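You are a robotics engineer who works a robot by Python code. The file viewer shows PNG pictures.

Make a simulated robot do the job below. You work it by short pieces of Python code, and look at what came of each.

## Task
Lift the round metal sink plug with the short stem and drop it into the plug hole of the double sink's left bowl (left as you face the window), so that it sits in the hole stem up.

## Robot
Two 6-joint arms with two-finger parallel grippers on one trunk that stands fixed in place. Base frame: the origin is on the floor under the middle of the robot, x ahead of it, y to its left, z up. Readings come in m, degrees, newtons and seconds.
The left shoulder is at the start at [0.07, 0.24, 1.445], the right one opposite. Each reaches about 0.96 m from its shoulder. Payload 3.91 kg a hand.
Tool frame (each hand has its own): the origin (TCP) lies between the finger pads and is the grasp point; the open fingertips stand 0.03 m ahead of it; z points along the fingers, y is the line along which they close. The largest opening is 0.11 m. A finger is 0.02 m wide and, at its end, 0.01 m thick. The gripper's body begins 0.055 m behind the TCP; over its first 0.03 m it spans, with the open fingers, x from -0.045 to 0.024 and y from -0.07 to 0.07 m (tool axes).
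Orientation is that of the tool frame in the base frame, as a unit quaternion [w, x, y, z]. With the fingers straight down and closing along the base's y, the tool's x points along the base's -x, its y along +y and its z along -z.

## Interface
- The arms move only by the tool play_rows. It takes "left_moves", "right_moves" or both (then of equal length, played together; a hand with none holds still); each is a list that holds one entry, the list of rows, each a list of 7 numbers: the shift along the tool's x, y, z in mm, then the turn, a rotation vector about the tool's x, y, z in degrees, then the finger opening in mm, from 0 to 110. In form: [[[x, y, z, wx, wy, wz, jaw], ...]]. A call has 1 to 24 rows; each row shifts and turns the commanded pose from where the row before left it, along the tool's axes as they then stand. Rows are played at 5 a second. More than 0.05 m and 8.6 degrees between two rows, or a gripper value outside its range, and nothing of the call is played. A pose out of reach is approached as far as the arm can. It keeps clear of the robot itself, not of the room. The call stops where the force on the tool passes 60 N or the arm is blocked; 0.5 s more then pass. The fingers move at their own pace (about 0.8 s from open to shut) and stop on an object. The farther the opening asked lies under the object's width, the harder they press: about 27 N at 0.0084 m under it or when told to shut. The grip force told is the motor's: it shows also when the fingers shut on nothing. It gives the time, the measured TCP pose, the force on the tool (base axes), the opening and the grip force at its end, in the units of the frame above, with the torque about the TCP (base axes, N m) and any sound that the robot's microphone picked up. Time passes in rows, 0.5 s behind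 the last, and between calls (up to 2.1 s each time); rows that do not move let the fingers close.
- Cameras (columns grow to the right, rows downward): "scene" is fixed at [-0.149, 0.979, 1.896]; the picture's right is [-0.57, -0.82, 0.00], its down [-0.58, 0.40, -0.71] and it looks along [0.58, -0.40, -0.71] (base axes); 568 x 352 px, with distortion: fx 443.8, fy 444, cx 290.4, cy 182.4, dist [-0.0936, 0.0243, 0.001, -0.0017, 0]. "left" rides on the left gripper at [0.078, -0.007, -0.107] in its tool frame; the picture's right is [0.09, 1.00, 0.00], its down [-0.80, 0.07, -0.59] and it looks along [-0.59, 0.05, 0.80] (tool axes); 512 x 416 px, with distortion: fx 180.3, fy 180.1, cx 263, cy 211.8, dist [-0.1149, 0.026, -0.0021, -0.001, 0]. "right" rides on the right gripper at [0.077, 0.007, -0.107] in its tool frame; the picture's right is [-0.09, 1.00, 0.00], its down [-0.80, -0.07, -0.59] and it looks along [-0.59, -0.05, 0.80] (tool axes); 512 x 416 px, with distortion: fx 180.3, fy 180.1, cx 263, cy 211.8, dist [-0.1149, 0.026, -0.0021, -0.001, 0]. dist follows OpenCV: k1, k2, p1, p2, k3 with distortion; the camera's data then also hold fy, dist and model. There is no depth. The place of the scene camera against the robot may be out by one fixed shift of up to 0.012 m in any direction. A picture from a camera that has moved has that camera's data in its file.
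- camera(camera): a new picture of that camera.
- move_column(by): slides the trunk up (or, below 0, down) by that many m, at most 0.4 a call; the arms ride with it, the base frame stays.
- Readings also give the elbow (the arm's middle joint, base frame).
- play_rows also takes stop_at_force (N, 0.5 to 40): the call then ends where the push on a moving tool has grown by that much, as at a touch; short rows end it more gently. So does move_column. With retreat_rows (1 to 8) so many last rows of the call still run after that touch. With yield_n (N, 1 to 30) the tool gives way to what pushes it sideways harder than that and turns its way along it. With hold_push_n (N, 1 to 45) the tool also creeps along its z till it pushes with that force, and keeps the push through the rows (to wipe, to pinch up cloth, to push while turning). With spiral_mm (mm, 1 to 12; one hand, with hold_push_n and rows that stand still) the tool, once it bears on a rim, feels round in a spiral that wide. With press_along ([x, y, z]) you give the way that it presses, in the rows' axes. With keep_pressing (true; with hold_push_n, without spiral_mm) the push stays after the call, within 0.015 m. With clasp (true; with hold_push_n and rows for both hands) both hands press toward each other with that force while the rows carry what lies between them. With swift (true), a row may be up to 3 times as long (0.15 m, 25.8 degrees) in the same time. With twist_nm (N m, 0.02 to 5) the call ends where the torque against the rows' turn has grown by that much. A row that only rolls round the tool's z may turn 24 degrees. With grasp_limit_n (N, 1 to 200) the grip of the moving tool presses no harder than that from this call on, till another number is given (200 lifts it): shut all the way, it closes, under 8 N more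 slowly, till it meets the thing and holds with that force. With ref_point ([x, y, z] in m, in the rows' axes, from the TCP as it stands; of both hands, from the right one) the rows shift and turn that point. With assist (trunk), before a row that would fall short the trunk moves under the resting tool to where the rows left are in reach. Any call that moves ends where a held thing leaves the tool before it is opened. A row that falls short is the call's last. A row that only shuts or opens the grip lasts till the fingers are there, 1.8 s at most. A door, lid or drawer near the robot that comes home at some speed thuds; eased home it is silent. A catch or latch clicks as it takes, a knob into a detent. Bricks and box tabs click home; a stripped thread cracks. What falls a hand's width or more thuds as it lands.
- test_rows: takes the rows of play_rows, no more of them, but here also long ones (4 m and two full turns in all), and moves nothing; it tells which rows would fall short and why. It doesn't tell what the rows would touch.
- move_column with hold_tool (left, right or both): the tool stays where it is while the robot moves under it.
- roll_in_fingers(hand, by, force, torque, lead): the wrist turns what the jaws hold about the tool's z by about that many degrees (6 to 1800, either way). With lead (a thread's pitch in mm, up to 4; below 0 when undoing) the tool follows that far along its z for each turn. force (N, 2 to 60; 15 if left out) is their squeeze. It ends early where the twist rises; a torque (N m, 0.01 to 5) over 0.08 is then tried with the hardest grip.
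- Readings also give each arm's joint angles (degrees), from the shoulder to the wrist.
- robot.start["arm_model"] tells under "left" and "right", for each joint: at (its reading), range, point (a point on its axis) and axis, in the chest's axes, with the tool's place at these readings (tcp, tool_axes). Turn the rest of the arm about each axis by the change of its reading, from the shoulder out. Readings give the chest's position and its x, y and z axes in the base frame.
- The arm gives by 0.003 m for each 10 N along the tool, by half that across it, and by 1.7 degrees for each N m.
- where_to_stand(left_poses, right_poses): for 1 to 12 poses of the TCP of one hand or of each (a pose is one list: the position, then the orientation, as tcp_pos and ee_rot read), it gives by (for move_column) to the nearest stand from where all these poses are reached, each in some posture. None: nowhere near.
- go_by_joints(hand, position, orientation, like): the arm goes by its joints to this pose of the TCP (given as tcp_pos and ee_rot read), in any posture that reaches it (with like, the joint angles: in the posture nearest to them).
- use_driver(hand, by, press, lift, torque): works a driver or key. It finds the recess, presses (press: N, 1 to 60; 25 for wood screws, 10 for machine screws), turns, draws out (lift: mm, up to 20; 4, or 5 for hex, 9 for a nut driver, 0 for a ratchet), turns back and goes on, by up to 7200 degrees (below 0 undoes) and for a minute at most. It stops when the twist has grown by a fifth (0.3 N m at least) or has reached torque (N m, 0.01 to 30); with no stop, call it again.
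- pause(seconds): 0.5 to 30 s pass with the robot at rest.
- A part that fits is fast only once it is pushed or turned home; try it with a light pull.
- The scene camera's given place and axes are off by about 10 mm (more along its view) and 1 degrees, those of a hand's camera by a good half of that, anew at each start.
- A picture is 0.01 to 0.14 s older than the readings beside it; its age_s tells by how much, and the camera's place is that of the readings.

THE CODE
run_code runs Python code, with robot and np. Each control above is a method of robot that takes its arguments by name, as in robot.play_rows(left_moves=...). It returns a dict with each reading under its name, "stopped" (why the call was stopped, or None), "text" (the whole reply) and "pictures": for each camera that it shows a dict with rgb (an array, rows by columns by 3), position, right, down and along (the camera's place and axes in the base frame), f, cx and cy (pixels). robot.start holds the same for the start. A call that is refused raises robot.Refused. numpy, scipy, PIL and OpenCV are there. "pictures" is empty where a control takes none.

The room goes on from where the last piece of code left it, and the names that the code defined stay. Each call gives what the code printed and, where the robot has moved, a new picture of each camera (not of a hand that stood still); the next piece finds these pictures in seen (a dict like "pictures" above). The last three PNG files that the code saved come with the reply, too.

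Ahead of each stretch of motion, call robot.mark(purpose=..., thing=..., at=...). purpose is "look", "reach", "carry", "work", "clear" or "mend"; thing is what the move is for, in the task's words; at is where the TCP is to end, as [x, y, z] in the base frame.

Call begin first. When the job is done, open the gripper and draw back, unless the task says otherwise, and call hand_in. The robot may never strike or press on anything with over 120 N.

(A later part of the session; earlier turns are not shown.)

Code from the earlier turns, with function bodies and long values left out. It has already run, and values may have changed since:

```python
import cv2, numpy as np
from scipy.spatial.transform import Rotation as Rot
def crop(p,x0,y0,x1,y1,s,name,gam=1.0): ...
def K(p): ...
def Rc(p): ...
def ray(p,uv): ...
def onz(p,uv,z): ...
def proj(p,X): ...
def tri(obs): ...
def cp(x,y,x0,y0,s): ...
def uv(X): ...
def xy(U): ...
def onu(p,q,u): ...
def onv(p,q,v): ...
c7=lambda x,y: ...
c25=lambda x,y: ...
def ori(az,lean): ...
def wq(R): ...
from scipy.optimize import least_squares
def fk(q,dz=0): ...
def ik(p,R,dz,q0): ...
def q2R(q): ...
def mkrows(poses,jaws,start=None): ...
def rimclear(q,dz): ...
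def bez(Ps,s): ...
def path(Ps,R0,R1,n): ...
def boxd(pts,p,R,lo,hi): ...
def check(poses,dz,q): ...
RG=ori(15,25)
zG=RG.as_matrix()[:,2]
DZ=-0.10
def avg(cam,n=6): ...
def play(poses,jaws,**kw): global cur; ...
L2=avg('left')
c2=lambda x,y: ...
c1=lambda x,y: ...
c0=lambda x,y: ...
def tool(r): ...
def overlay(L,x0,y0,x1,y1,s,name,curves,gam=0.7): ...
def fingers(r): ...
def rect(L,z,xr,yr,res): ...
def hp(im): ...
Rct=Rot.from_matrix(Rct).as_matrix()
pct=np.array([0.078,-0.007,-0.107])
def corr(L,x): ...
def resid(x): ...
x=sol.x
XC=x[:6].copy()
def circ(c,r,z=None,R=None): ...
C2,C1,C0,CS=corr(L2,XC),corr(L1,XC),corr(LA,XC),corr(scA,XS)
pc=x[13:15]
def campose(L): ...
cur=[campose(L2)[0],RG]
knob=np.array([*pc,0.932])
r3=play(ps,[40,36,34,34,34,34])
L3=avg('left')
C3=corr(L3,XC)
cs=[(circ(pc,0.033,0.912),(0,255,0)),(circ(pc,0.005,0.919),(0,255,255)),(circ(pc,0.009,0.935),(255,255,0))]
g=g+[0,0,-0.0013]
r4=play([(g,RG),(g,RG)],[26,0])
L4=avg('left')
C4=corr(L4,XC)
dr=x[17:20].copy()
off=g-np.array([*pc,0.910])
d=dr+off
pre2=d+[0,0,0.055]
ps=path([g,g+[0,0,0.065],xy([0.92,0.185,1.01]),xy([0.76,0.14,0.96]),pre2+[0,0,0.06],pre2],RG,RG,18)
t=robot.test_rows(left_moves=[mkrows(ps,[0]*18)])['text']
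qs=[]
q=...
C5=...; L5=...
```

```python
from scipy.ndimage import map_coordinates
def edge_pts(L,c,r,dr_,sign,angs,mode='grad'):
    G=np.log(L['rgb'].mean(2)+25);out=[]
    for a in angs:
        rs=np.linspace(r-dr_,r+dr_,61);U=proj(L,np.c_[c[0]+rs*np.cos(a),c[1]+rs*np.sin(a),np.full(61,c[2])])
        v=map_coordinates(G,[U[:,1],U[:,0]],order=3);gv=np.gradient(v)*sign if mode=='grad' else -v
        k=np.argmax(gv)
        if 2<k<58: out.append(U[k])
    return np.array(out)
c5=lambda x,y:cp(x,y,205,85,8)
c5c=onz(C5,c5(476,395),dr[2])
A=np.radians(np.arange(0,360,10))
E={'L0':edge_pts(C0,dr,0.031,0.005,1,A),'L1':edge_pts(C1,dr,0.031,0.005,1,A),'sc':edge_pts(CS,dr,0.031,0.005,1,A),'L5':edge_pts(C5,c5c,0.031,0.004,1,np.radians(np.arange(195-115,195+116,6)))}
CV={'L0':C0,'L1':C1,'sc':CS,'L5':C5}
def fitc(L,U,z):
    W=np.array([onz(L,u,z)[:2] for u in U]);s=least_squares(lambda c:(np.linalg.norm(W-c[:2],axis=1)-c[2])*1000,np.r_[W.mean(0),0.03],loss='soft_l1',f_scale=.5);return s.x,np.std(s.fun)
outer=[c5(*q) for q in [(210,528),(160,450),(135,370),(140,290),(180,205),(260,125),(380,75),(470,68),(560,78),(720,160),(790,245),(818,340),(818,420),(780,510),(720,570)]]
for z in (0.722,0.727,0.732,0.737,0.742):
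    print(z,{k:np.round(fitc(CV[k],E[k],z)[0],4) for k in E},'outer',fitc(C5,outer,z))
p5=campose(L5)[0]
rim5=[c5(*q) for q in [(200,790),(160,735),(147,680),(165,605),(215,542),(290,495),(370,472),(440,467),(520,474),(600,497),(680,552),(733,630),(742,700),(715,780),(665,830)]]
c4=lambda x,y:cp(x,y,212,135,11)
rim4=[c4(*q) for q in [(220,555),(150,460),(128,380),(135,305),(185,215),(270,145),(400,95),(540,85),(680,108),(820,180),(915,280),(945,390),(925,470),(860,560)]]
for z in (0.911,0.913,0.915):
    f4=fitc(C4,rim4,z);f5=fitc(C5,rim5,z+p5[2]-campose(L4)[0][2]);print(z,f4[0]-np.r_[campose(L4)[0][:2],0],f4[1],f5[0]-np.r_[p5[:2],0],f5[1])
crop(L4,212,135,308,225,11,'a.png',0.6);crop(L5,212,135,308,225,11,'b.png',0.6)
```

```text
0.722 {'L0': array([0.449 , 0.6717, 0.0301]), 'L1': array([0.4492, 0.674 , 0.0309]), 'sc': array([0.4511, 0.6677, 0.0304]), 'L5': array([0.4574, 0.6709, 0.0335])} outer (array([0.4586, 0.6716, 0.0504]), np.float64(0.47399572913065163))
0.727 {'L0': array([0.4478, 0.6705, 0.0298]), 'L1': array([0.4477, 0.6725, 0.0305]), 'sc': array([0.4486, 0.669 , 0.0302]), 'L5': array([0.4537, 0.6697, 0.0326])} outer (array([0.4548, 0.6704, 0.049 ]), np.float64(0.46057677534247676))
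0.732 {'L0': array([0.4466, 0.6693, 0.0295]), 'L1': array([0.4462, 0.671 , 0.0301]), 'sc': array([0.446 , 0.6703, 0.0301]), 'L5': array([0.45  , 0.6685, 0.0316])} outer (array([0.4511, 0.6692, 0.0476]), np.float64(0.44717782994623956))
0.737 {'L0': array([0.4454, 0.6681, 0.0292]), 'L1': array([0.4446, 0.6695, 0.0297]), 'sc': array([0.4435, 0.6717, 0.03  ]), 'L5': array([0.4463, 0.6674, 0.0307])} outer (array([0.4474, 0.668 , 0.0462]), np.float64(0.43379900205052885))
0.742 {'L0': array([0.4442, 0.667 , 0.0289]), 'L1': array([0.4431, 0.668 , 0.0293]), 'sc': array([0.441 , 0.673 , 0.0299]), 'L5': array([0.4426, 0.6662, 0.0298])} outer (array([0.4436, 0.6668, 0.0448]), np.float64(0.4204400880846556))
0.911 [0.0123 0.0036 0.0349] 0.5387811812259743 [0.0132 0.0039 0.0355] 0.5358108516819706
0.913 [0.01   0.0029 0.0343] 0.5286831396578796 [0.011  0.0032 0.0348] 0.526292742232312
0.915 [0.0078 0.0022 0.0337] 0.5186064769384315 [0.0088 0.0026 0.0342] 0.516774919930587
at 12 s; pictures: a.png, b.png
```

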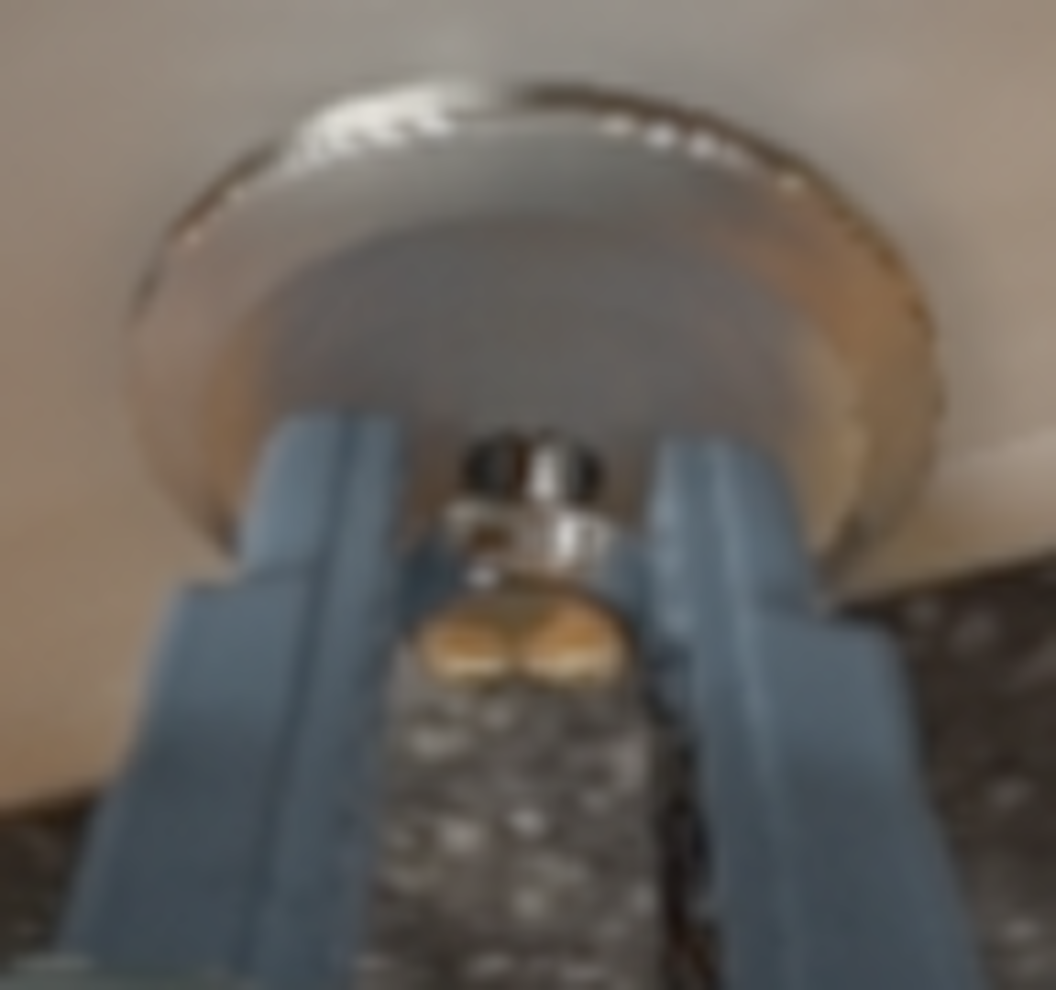

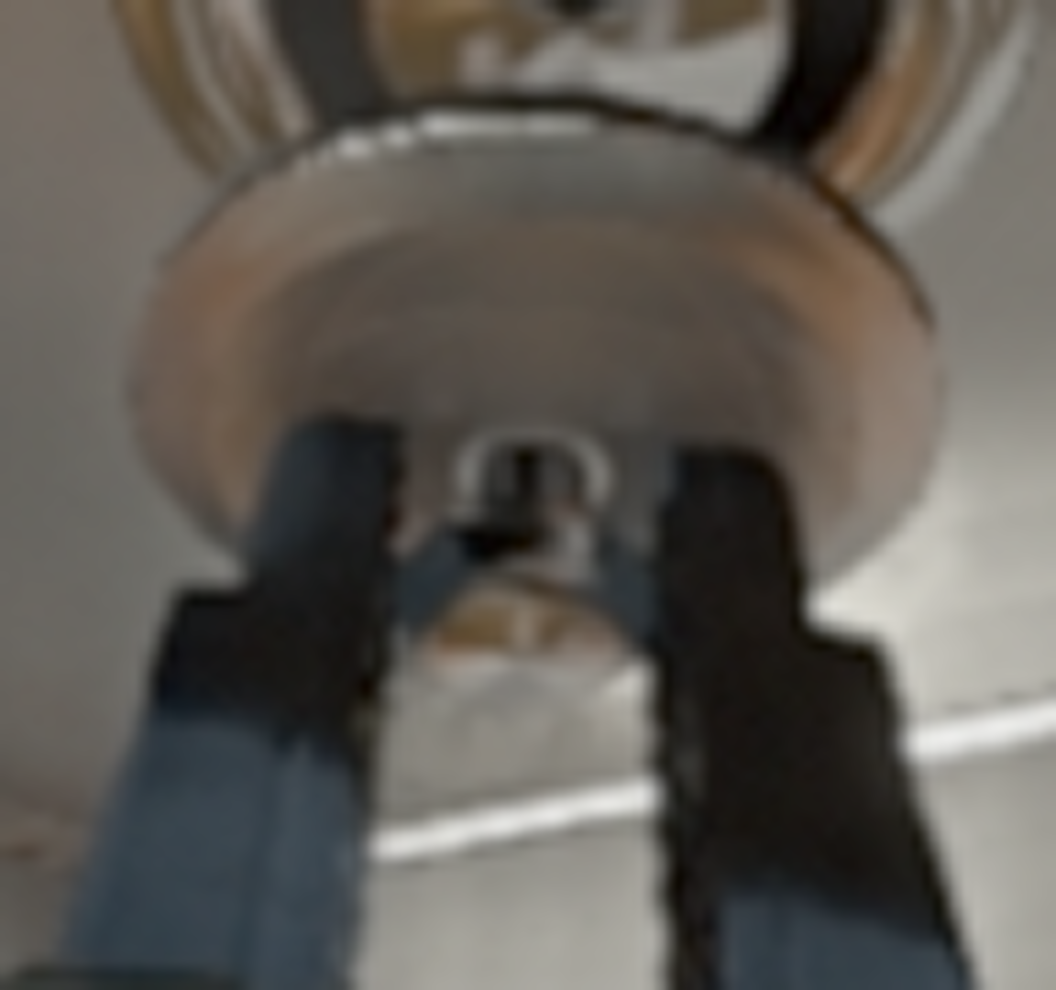

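```python
cur=[p5.copy(),RG]
dr=np.array([0.4443,0.6668,0.740])
d=np.array([dr[0]-0.0095,dr[1]-0.0027,0.782])
robot.mark(purpose='carry',thing='sink plug',at=[float(a) for a in d])
r6=play(path([p5,d+[0,0,0.028],d+[0,0,0.013]],RG,RG,4),[0]*4)
L6=avg('left');C6=corr(L6,XC);p6=campose(L6)[0];print(p6)
overlay(C6,205,110,315,220,9,'a.png',[(circ(dr,0.030),(0,255,0)),(circ(dr,0.045,0.7412),(0,255,255))]);crop(L6,205,110,315,220,9,'b.png',0.6)
```

```text
t: 13.5
left_tcp_pos: [0.4353, 0.6664, 0.794]
left_ee_rot: [0.215, -0.127, 0.968, 0.027]
left_contact_force: [0.4, -0.8, 0.6]
left_ft_torque: [0.01, -0.03, -0.03]
left_width: 0.0197
left_grip_force: 27.4
left_joint angles: [-14.3, 54.0, 0.0, 78.8, 53.7, -44.3, 7.1]
left_elbow: [0.03, 0.5713, 1.1044]
left joints allow a turn about the tool's z of: [180.0, -160.0]
trunk travel left (down, up): [-0.84, 0.1]
chest position: [0.0029, 0.0022, 1.3447]
chest axes: [[1.0, 0.0, -0.0028], [0.0, 1.0, -0.0017], [0.0028, 0.0017, 1.0]]
cmd [0.4348 0.6641 0.795 ] err deg [-0.1223 -0.0612 -0.0809]
[0.435  0.6678 0.7956]
at 14 s; pictures: scene, left, a.png, b.png
```

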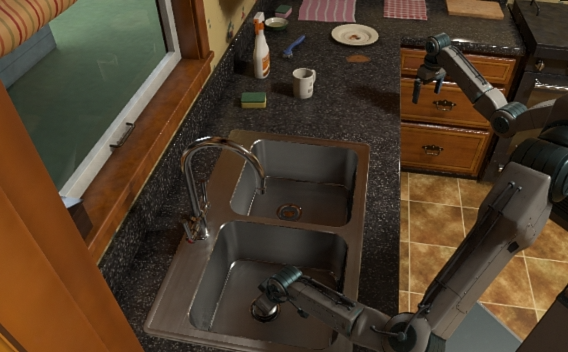

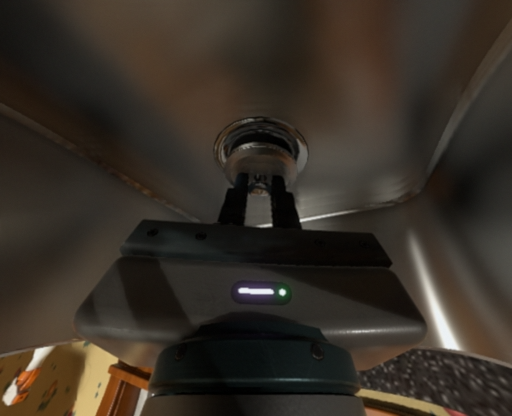

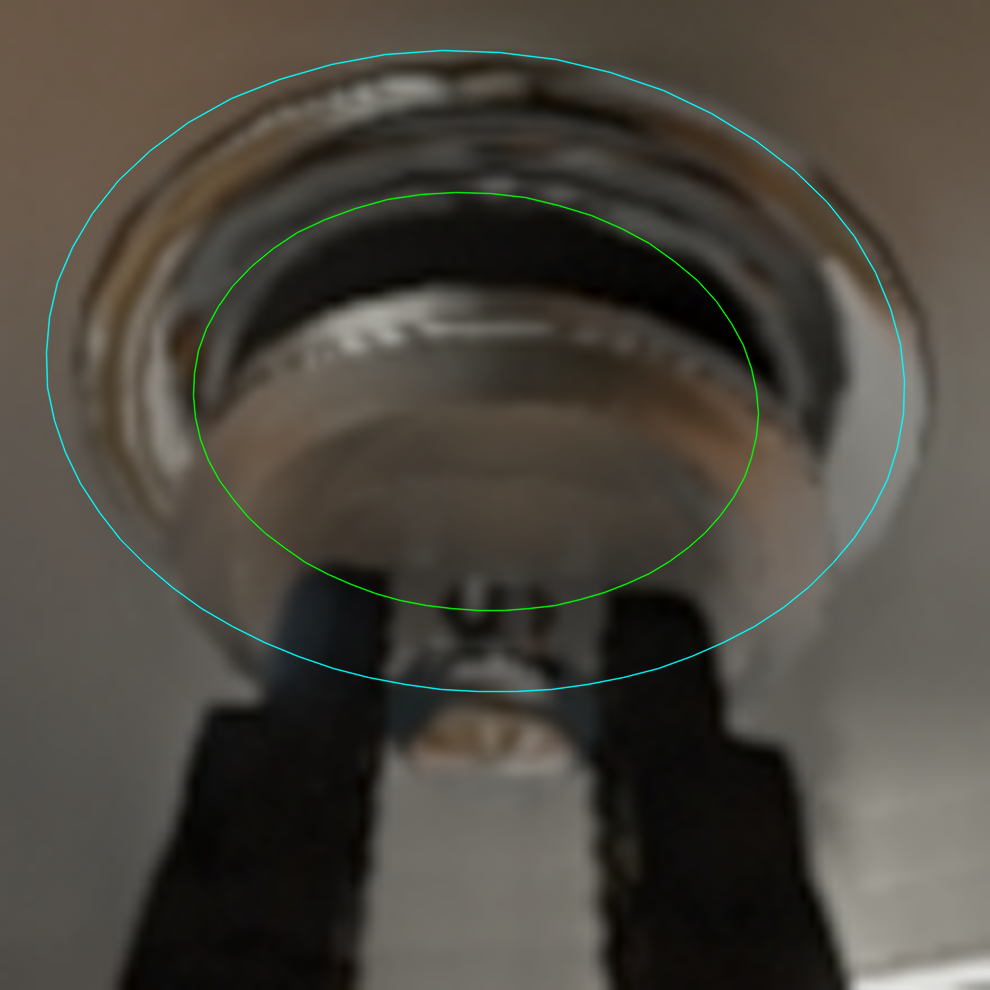

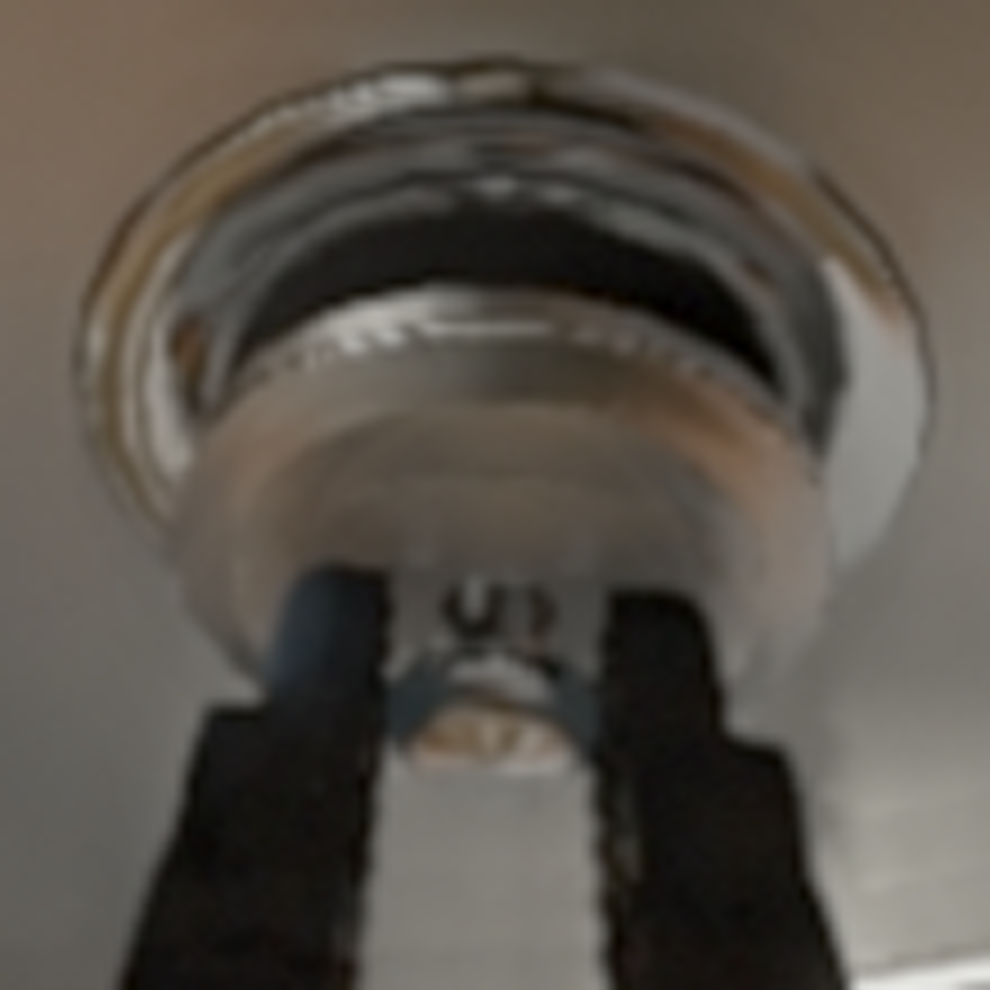

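```python
c6=lambda x,y:cp(x,y,205,110,9)
outer6=[c6(*q) for q in [(150,540),(95,460),(75,375),(88,290),(130,215),(200,148),(300,92),(400,66),(490,59),(600,66),(720,104),(820,172),(890,252),(925,335),(930,410),(910,490),(860,570)]]
for z in (0.739,0.741,0.743,0.745):
    f,s_=fitc(C6,outer6,z);f5,_=fitc(C5,outer,z)
    print(z,'hole rel TCP',f-np.r_[p6[:2],0],round(s_,2),'from L5 + commanded step',f5-np.r_[cur[0][:2],0])
print('plug rel TCP (0.0095,0.0027)')
```

```text
0.739 hole rel TCP [0.011  0.0027 0.0457] 0.23 from L5 + commanded step [0.0111 0.0035 0.0457]
0.741 hole rel TCP [0.009  0.0022 0.045 ] 0.23 from L5 + commanded step [0.0096 0.003  0.0451]
0.743 hole rel TCP [0.0071 0.0016 0.0443] 0.22 from L5 + commanded step [0.0081 0.0025 0.0445]
0.745 hole rel TCP [0.0052 0.001  0.0436] 0.22 from L5 + commanded step [0.0066 0.002  0.044 ]
plug rel TCP (0.0095,0.0027)
at 14 s; pictures: none, as the robot has not moved
```

```python
robot.mark(purpose='carry',thing='sink plug',at=[float(a) for a in d])
s0=cur[0].copy();dzs=np.cumsum([3,3,2.5,2,2,2,2,2,2,2])/1000
r7=play([(s0-[0,0,a],RG) for a in dzs],[0]*len(dzs),stop_at_force=4)
L7=avg('left');C7=corr(L7,XC);p7=campose(L7)[0];print(p7)
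crop(L7,205,120,315,220,9,'b.png',0.6)
```

```text
t: 16.0
left_tcp_pos: [0.4341, 0.6686, 0.7787]
left_ee_rot: [0.215, -0.127, 0.968, 0.026]
left_contact_force: [0.0, -0.2, 0.6]
left_ft_torque: [-0.04, 0.0, -0.02]
left_width: 0.0197
left_grip_force: 27.2
left_joint angles: [-13.1, 52.0, 0.0, 76.3, 53.4, -43.6, 4.6]
left_elbow: [0.0318, 0.5613, 1.0941]
left joints allow a turn about the tool's z of: [170.0, -160.0]
trunk travel left (down, up): [-0.84, 0.1]
chest position: [0.0028, 0.0022, 1.3446]
chest axes: [[1.0, 0.0, -0.0027], [0.0, 1.0, -0.0016], [0.0027, 0.0016, 1.0]]
stopped in row 10 (left hand): the force on the tool changed by as much as was asked; the commanded pose now lies on the row's line, as far along as the tool got
cmd [0.4341 0.6686 0.7787] err deg [0. 0. 0.]
[0.4339 0.6678 0.7777]
at 16 s; pictures: scene, left, b.png
```

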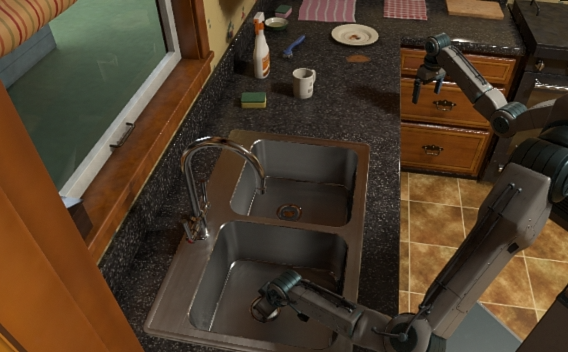

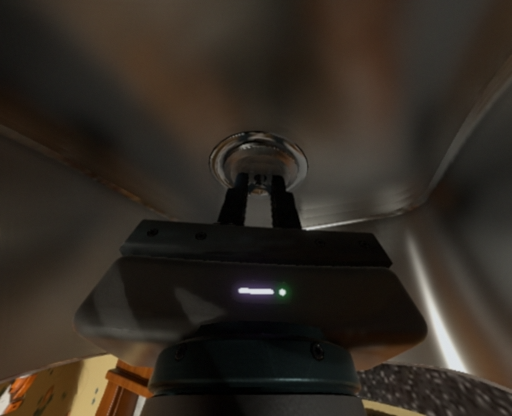

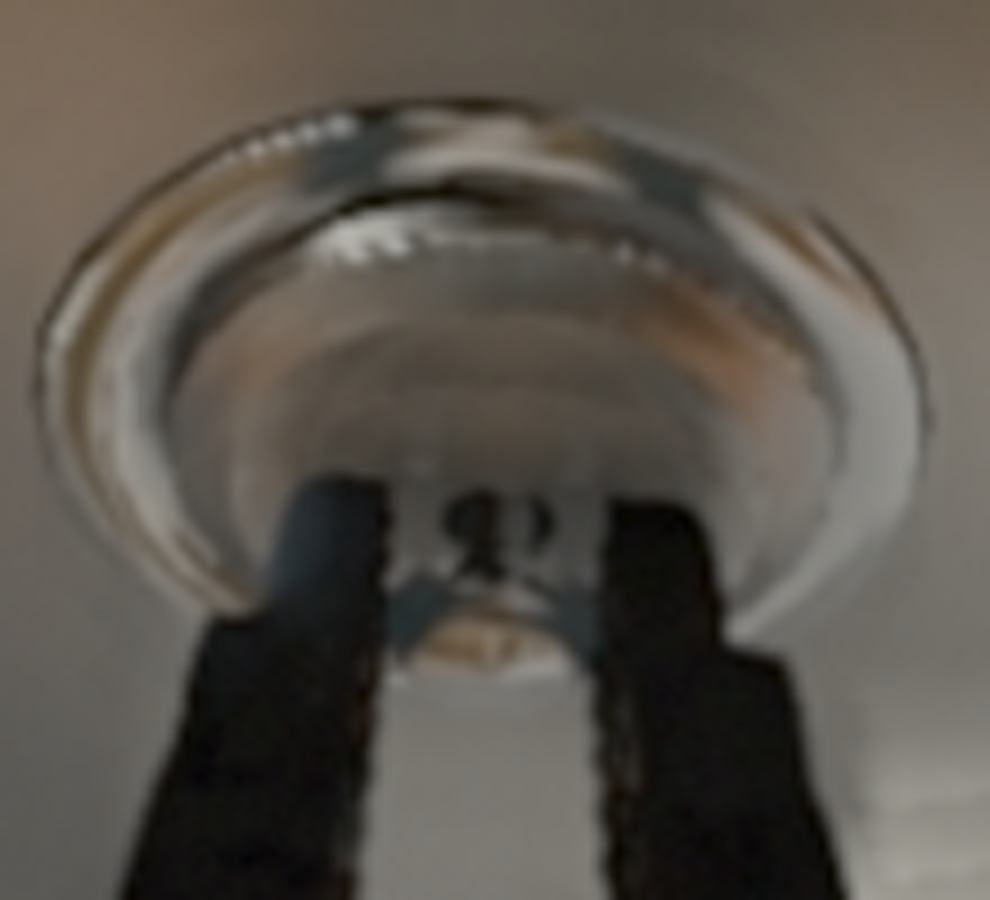

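```python
c7b=lambda x,y:cp(x,y,205,120,9)
outer7=[c7b(*q) for q in [(190,620),(100,545),(48,460),(36,370),(65,285),(130,212),(220,153),(340,110),(460,99),(580,110),(700,148),(810,210),(885,290),(922,370),(925,450),(890,530),(820,600),(760,640)]]
for z in (0.737,0.739,0.741,0.743):
    f,s_=fitc(C7,outer7,z);print(z,round(z-p7[2],4),f-np.r_[p7[:2],0],round(s_,2))
print('plug bottom',p7[2]-0.042)
up=xy([0.70,0.125,0.99])
s0=cur[0].copy();R0=cur[1]
ps=path([s0,s0-0.05*zG+[0,0,0.03],up],R0,R0,10)
q=check(ps,DZ,r7['left_joint angles']);print(robot.test_rows(left_moves=[mkrows(ps,[45]*10)])['text'])
```

```text
0.737 -0.0407 [0.0123 0.0012 0.0451] 0.44
0.739 -0.0387 [0.0101 0.0005 0.0443] 0.43
0.741 -0.0367 [ 0.0078 -0.0001  0.0435] 0.42
0.743 -0.0347 [ 0.0056 -0.0007  0.0427] 0.42
plug bottom 0.7357298150845092
[0.778 0.167 0.786] e0.0 [-13.  53.  76.  54. -44.   4.] arm-spout 0.220 body-lever 0.217 body-spout 0.208 rim 0.115
[0.774 0.168 0.799] e0.0 [-15.  55.  79.  55. -44.   7.] arm-spout 0.214 body-lever 0.216 body-spout 0.197 rim 0.126
[0.769 0.167 0.818] e0.0 [-18.  58.  83.  55. -43.  11.] arm-spout 0.206 body-lever 0.214 body-spout 0.182 rim 0.143
[0.761 0.165 0.842] e0.0 [-22.  63.  88.  56. -42.  17.] arm-spout 0.196 body-lever 0.216 body-spout 0.164 rim 0.164
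[0.751 0.161 0.869] e0.0 [-28.  70.  93.  57. -40.  26.] arm-spout 0.187 body-lever 0.220 body-spout 0.145 rim 0.184
[0.739 0.154 0.899] e0.0 [-39.  83.  99.  56. -32.  41.] arm-spout 0.177 body-lever 0.229 body-spout 0.128 rim 0.202
[0.727 0.146 0.929] e15.5 [-42.  90. 103.  53. -33.  52.] arm-spout 0.159 body-lever 0.237 body-spout 0.117 rim 0.220
[0.715 0.137 0.956] e28.9 [-38.  90. 106.  54. -41.  53.] arm-spout 0.145 body-lever 0.246 body-spout 0.111 rim 0.239
[0.706 0.13  0.978] e37.0 [-34.  90. 110.  54. -48.  54.] arm-spout 0.138 body-lever 0.254 body-spout 0.106 rim 0.256
[0.7   0.125 0.99 ] e40.8 [-32.  90. 111.  55. -52.  54.] arm-spout 0.136 body-lever 0.258 body-spout 0.103 rim 0.267
left hand would fall short: row 7, 8, 9, 10 (row 7: the arm can't take that pose from this posture; short by 0.029 m and 0.0 degrees; the last pose is in reach with the trunk moved by -0.45 m; with assist the robot looks for a place from which the rows are in reach)
at 16 s; pictures: scene
```

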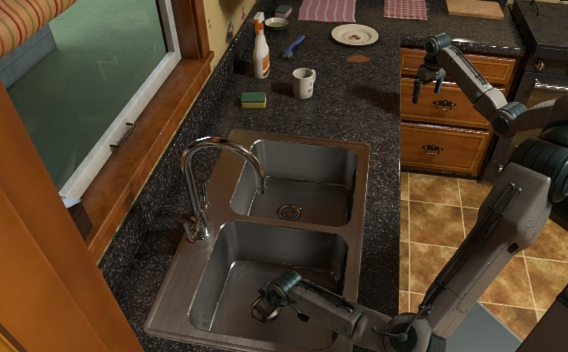

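```python
s1=s0+[0.0004,-0.0017,0]
robot.mark(purpose='carry',thing='sink plug',at=[float(a) for a in s1])
r8=play([(s1,R0)],[0])
robot.mark(purpose='clear',thing='sink plug',at=[float(a) for a in s1])
r8=play([(s1,R0)],[40])
L8=avg('left');C8=corr(L8,XC);p8=campose(L8)[0];print(p8)
crop(L8,205,120,315,220,9,'b.png',0.6)
up=xy([0.705,0.115,0.985]);RU=ori(10,0)
ps=path([s1,s1-0.02*zG+[0,0,0.06],up],R0,RU,11)
q=check(ps,DZ,r8['left_joint angles']);print(robot.test_rows(left_moves=[mkrows(ps,[45]*11)])['text'])
```

```text
t: 16.6
left_tcp_pos: [0.434, 0.6666, 0.7782]
left_ee_rot: [0.215, -0.128, 0.968, 0.029]
left_contact_force: [-0.2, 1.8, 2.6]
left_ft_torque: [0.0, 0.0, 0.01]
left_width: 0.0197
left_grip_force: 26.9
left_joint angles: [-13.0, 51.9, 0.0, 76.4, 53.0, -43.7, 4.8]
left_elbow: [0.0307, 0.5607, 1.0941]
left joints allow a turn about the tool's z of: [170.0, -160.0]
trunk travel left (down, up): [-0.84, 0.1]
chest position: [0.0024, 0.002, 1.3447]
chest axes: [[1.0, 0.0001, -0.0024], [-0.0001, 1.0, -0.0015], [0.0024, 0.0015, 1.0]]
cmd [0.4345 0.6669 0.7787] err deg [0.3081 0.0407 0.1848]
t: 17.3
left_tcp_pos: [0.4345, 0.6669, 0.7786]
left_ee_rot: [0.214, -0.128, 0.968, 0.027]
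left_contact_force: [0.4, -1.2, 1.3]
left_mean force: [-0.1, 0.2, 1.93]
left_ft_torque: [-0.03, 0.0, -0.01]
left_width: 0.0397
left_grip_force: 0.1
left_joint angles: [-12.9, 51.8, 0.0, 76.3, 53.1, -43.7, 4.7]
left_elbow: [0.0349, 0.5623, 1.0916]
left joints allow a turn about the tool's z of: [170.0, -160.0]
trunk travel left (down, up): [-0.84, 0.1]
chest position: [0.0034, 0.0008, 1.3444]
chest axes: [[1.0, -0.0001, -0.0026], [0.0001, 1.0, -0.0011], [0.0026, 0.0011, 1.0]]
cmd [0.4345 0.6669 0.7787] err deg [0.0717 0.1225 0.1385]
[0.4344 0.668  0.7779]
[0.778 0.165 0.785] e0.0 [-12.  52.  76.  54. -45.   4.] arm-spout 0.216 body-lever 0.215 body-spout 0.208 rim 0.115
[0.776 0.165 0.797] e0.0 [-13.  54.  78.  55. -48.   5.] arm-spout 0.205 body-lever 0.210 body-spout 0.196 rim 0.128
[0.773 0.164 0.813] e0.0 [-13.  56.  80.  56. -52.   6.] arm-spout 0.189 body-lever 0.204 body-spout 0.180 rim 0.145
[0.768 0.161 0.833] e0.0 [-14.  58.  83.  58. -56.   8.] arm-spout 0.170 body-lever 0.199 body-spout 0.161 rim 0.166
[0.761 0.157 0.857] e0.0 [-14.  61.  86.  60. -60.  10.] arm-spout 0.151 body-lever 0.196 body-spout 0.140 rim 0.190
[0.752 0.151 0.882] e0.0 [-15.  65.  90.  62. -64.  13.] arm-spout 0.133 body-lever 0.197 body-spout 0.117 rim 0.215
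[0.741 0.143 0.909] e0.0 [-15.  68.  93.  65. -69.  15.] arm-spout 0.120 body-lever 0.201 body-spout 0.096 rim 0.240
[0.73  0.135 0.935] e0.0 [-15.  71.  96.  68. -72.  18.] arm-spout 0.110 body-lever 0.207 body-spout 0.078 rim 0.263
[0.719 0.126 0.957] e0.0 [-14.  73.  99.  70. -76.  20.] arm-spout 0.105 body-lever 0.214 body-spout 0.065 rim 0.283
[0.71  0.119 0.975] e0.0 [-13.  74. 101.  72. -79.  21.] arm-spout 0.103 body-lever 0.220 body-spout 0.059 rim 0.297
[0.705 0.115 0.985] e0.0 [-12.  75. 102.  73. -81.  22.] arm-spout 0.103 body-lever 0.223 body-spout 0.058 rim 0.305
every row is in reach
at 17 s; pictures: scene, left, b.png
```

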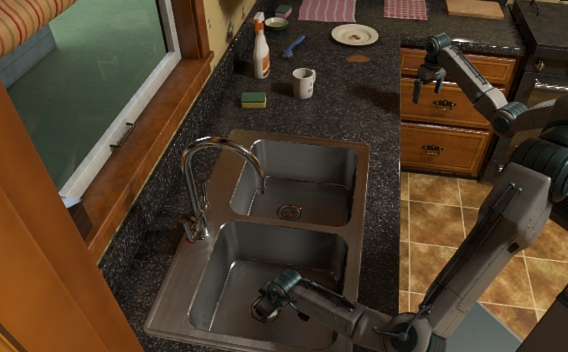

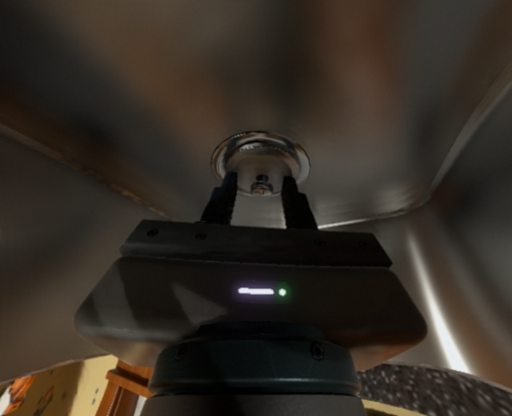

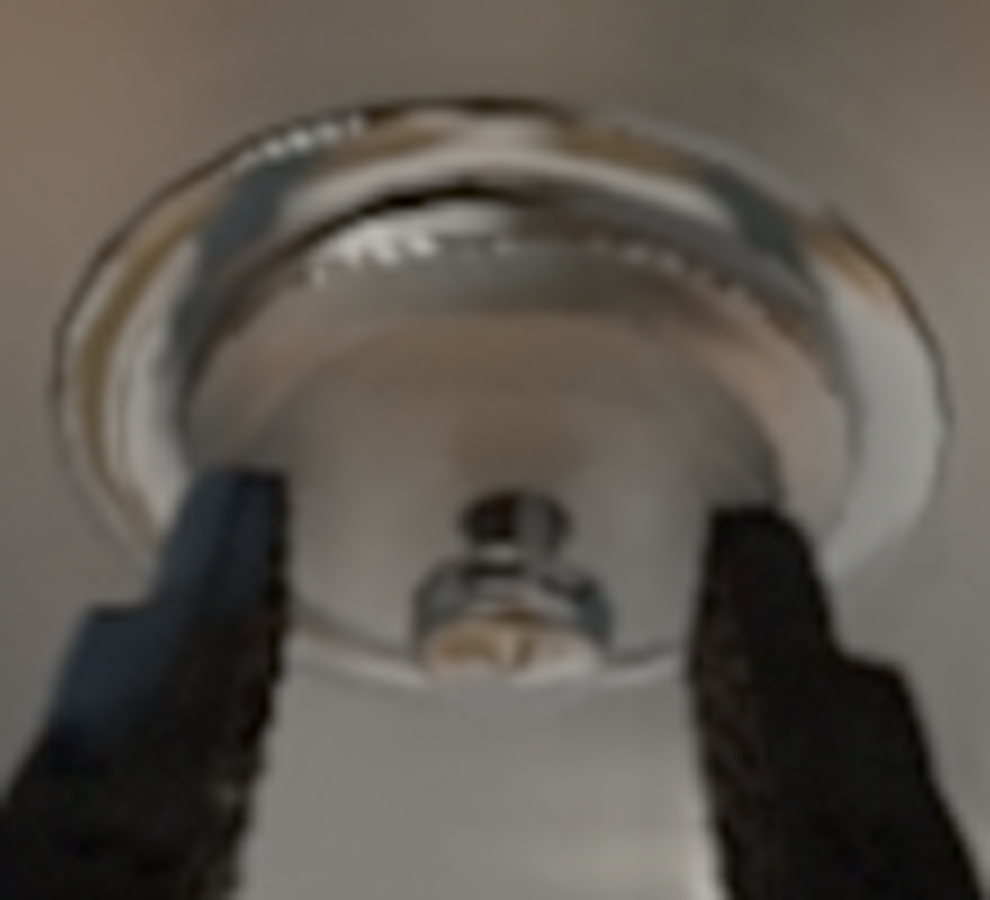

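```python
outer8=[c7b(*q) for q in [(150,580),(90,505),(55,400),(70,310),(130,228),(230,157),(350,113),(480,99),(600,110),(720,150),(830,212),(905,290),(945,380),(945,460),(905,540),(840,600),(300,660),(400,688),(600,690),(680,675)]]
rim8=[c7b(*q) for q in [(182,430),(195,370),(245,292),(330,232),(420,205),(520,200),(620,215),(720,255),(800,315),(845,385),(850,470),(820,545),(300,608),(370,640),(620,660),(680,645)]]
def fit3(U,r,c0):
    def f(v):
        n=Rot.from_rotvec([v[3],v[4],0]).apply([0,0,1]);o=[]
        for u in U:
            a,b=ray(C8,u);X=a+b*((v[:3]-a)@n)/(b@n);o.append((np.linalg.norm(X-v[:3])-r)*1000)
        return o
    s=least_squares(f,np.r_[c0,0,0]);return s.x[:3],np.degrees(s.x[3:]),np.std(s.fun)
print(fit3(outer8,0.045,dr));print(fit3(rim8,0.0343,dr));print(fit3(rim8,0.034,dr))
f,_=fitc(C8,outer8,0.738);print(f,fitc(C8,rim8,0.739))
pcn=p8[:2]+[0.0097,0.0042];zz=p8[2]-0.9513
overlay(C8,205,120,315,220,9,'a.png',[(circ(f,0.045,0.738),(0,255,255)),(circ(pcn,0.034,0.913+zz),(0,255,0)),(circ(pcn,0.005,0.919+zz),(0,255,0)),(circ(pcn,0.009,0.935+zz),(255,255,0))],0.6)
```

```text
(array([0.4445, 0.6706, 0.7384]), array([-1.087,  1.368]), np.float64(0.25688866885998474))
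(array([0.4449, 0.6726, 0.7382]), array([ 0.8826, -1.6591]), np.float64(0.15670600695532125))
(array([0.4439, 0.6722, 0.7392]), array([ 0.8826, -1.6591]), np.float64(0.15533540048062106))
[0.4446 0.6705 0.0444] (array([0.4443, 0.6723, 0.0347]), np.float64(0.45257513556476214))
at 17 s; pictures: a.png
```

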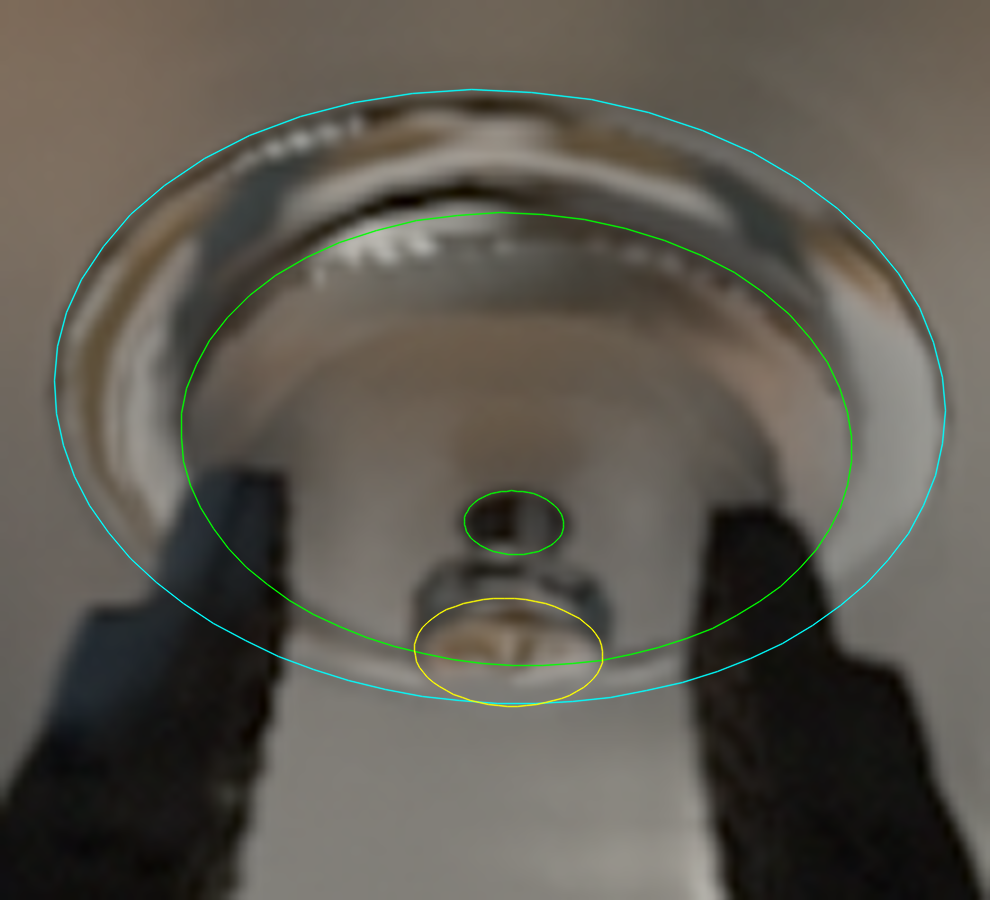

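```python
robot.mark(purpose='clear',thing='sink plug',at=[float(a) for a in up])
r9=play(ps,[40,40,48,58,68,78,88,98,106,110,110])
L9=avg('left');sc9=avg('scene');C9=corr(L9,XC)
u=proj(C9,dr)[0].astype(int);crop(L9,u[0]-35,u[1]-35,u[0]+35,u[1]+35,12,'a.png',0.6)
crop(sc9,130,120,380,352,4,'b.png',0.7)
```

```text
t: 20.1
left_tcp_pos: [0.4177, 0.575, 0.9822]
left_ee_rot: [0.0, -0.089, 0.996, 0.004]
left_contact_force: [0.2, 0.4, -0.8]
left_ft_torque: [-0.06, 0.0, -0.04]
left_width: 0.1099
left_grip_force: 0.1
left_joint angles: [-13.6, 75.9, 0.0, 104.1, 72.4, -80.2, 24.2]
left_elbow: [0.065, 0.638, 1.2416]
left joints allow a turn about the tool's z of: [190.0, -140.0]
trunk travel left (down, up): [-0.84, 0.1]
chest position: [0.0042, 0.0011, 1.3437]
chest axes: [[1.0, 0.0, -0.0029], [0.0, 1.0, -0.0017], [0.0029, 0.0017, 1.0]]
cmd [0.4172 0.5798 0.985 ] err deg [0.4566 0.04   0.2125]
at 20 s; pictures: scene, left, a.png, b.png
```

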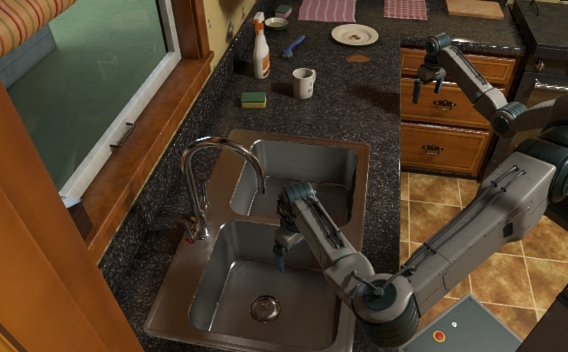

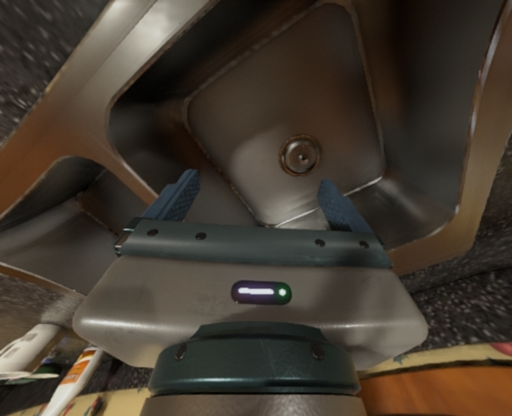

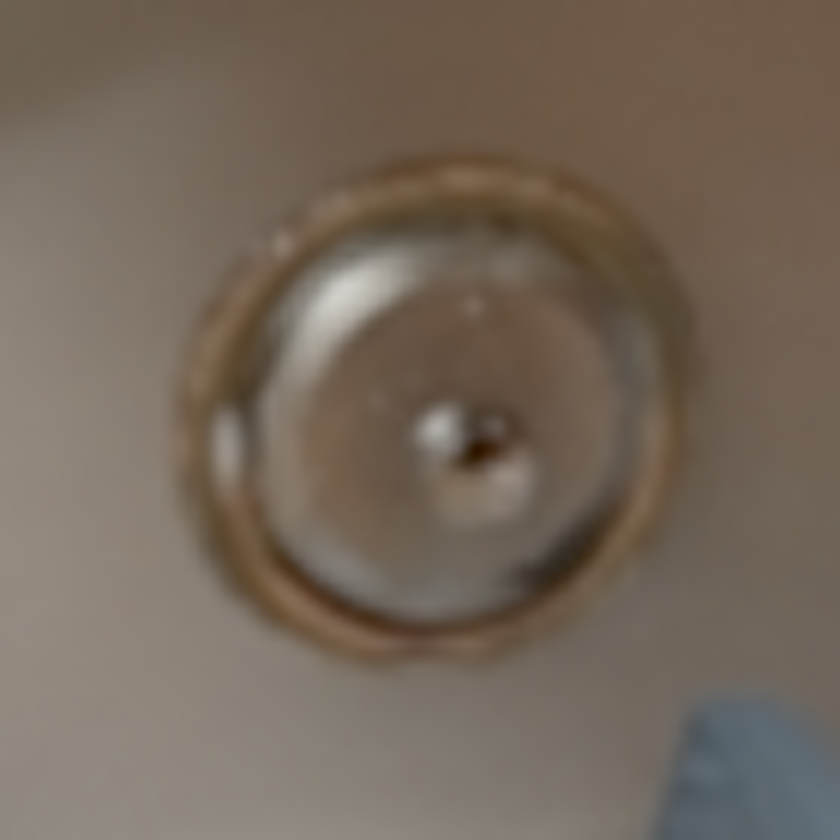

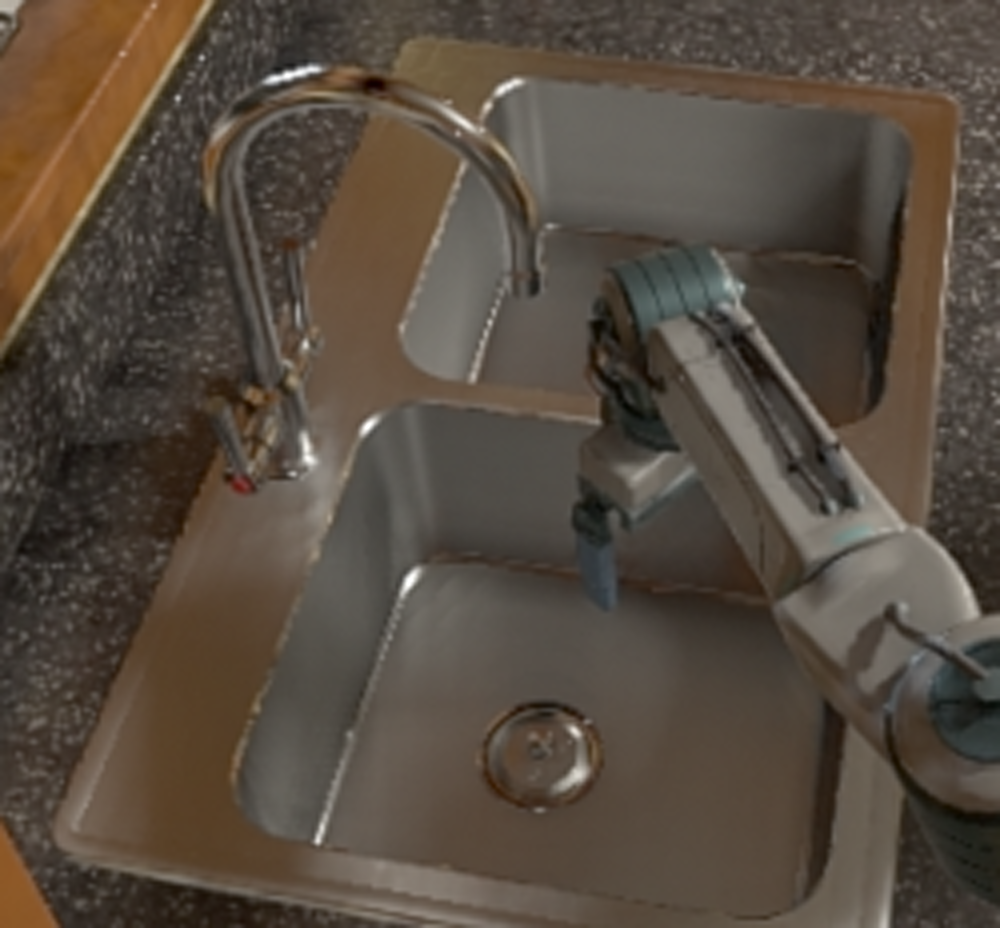

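Request:
hand_in()

```text
Handed in.
```

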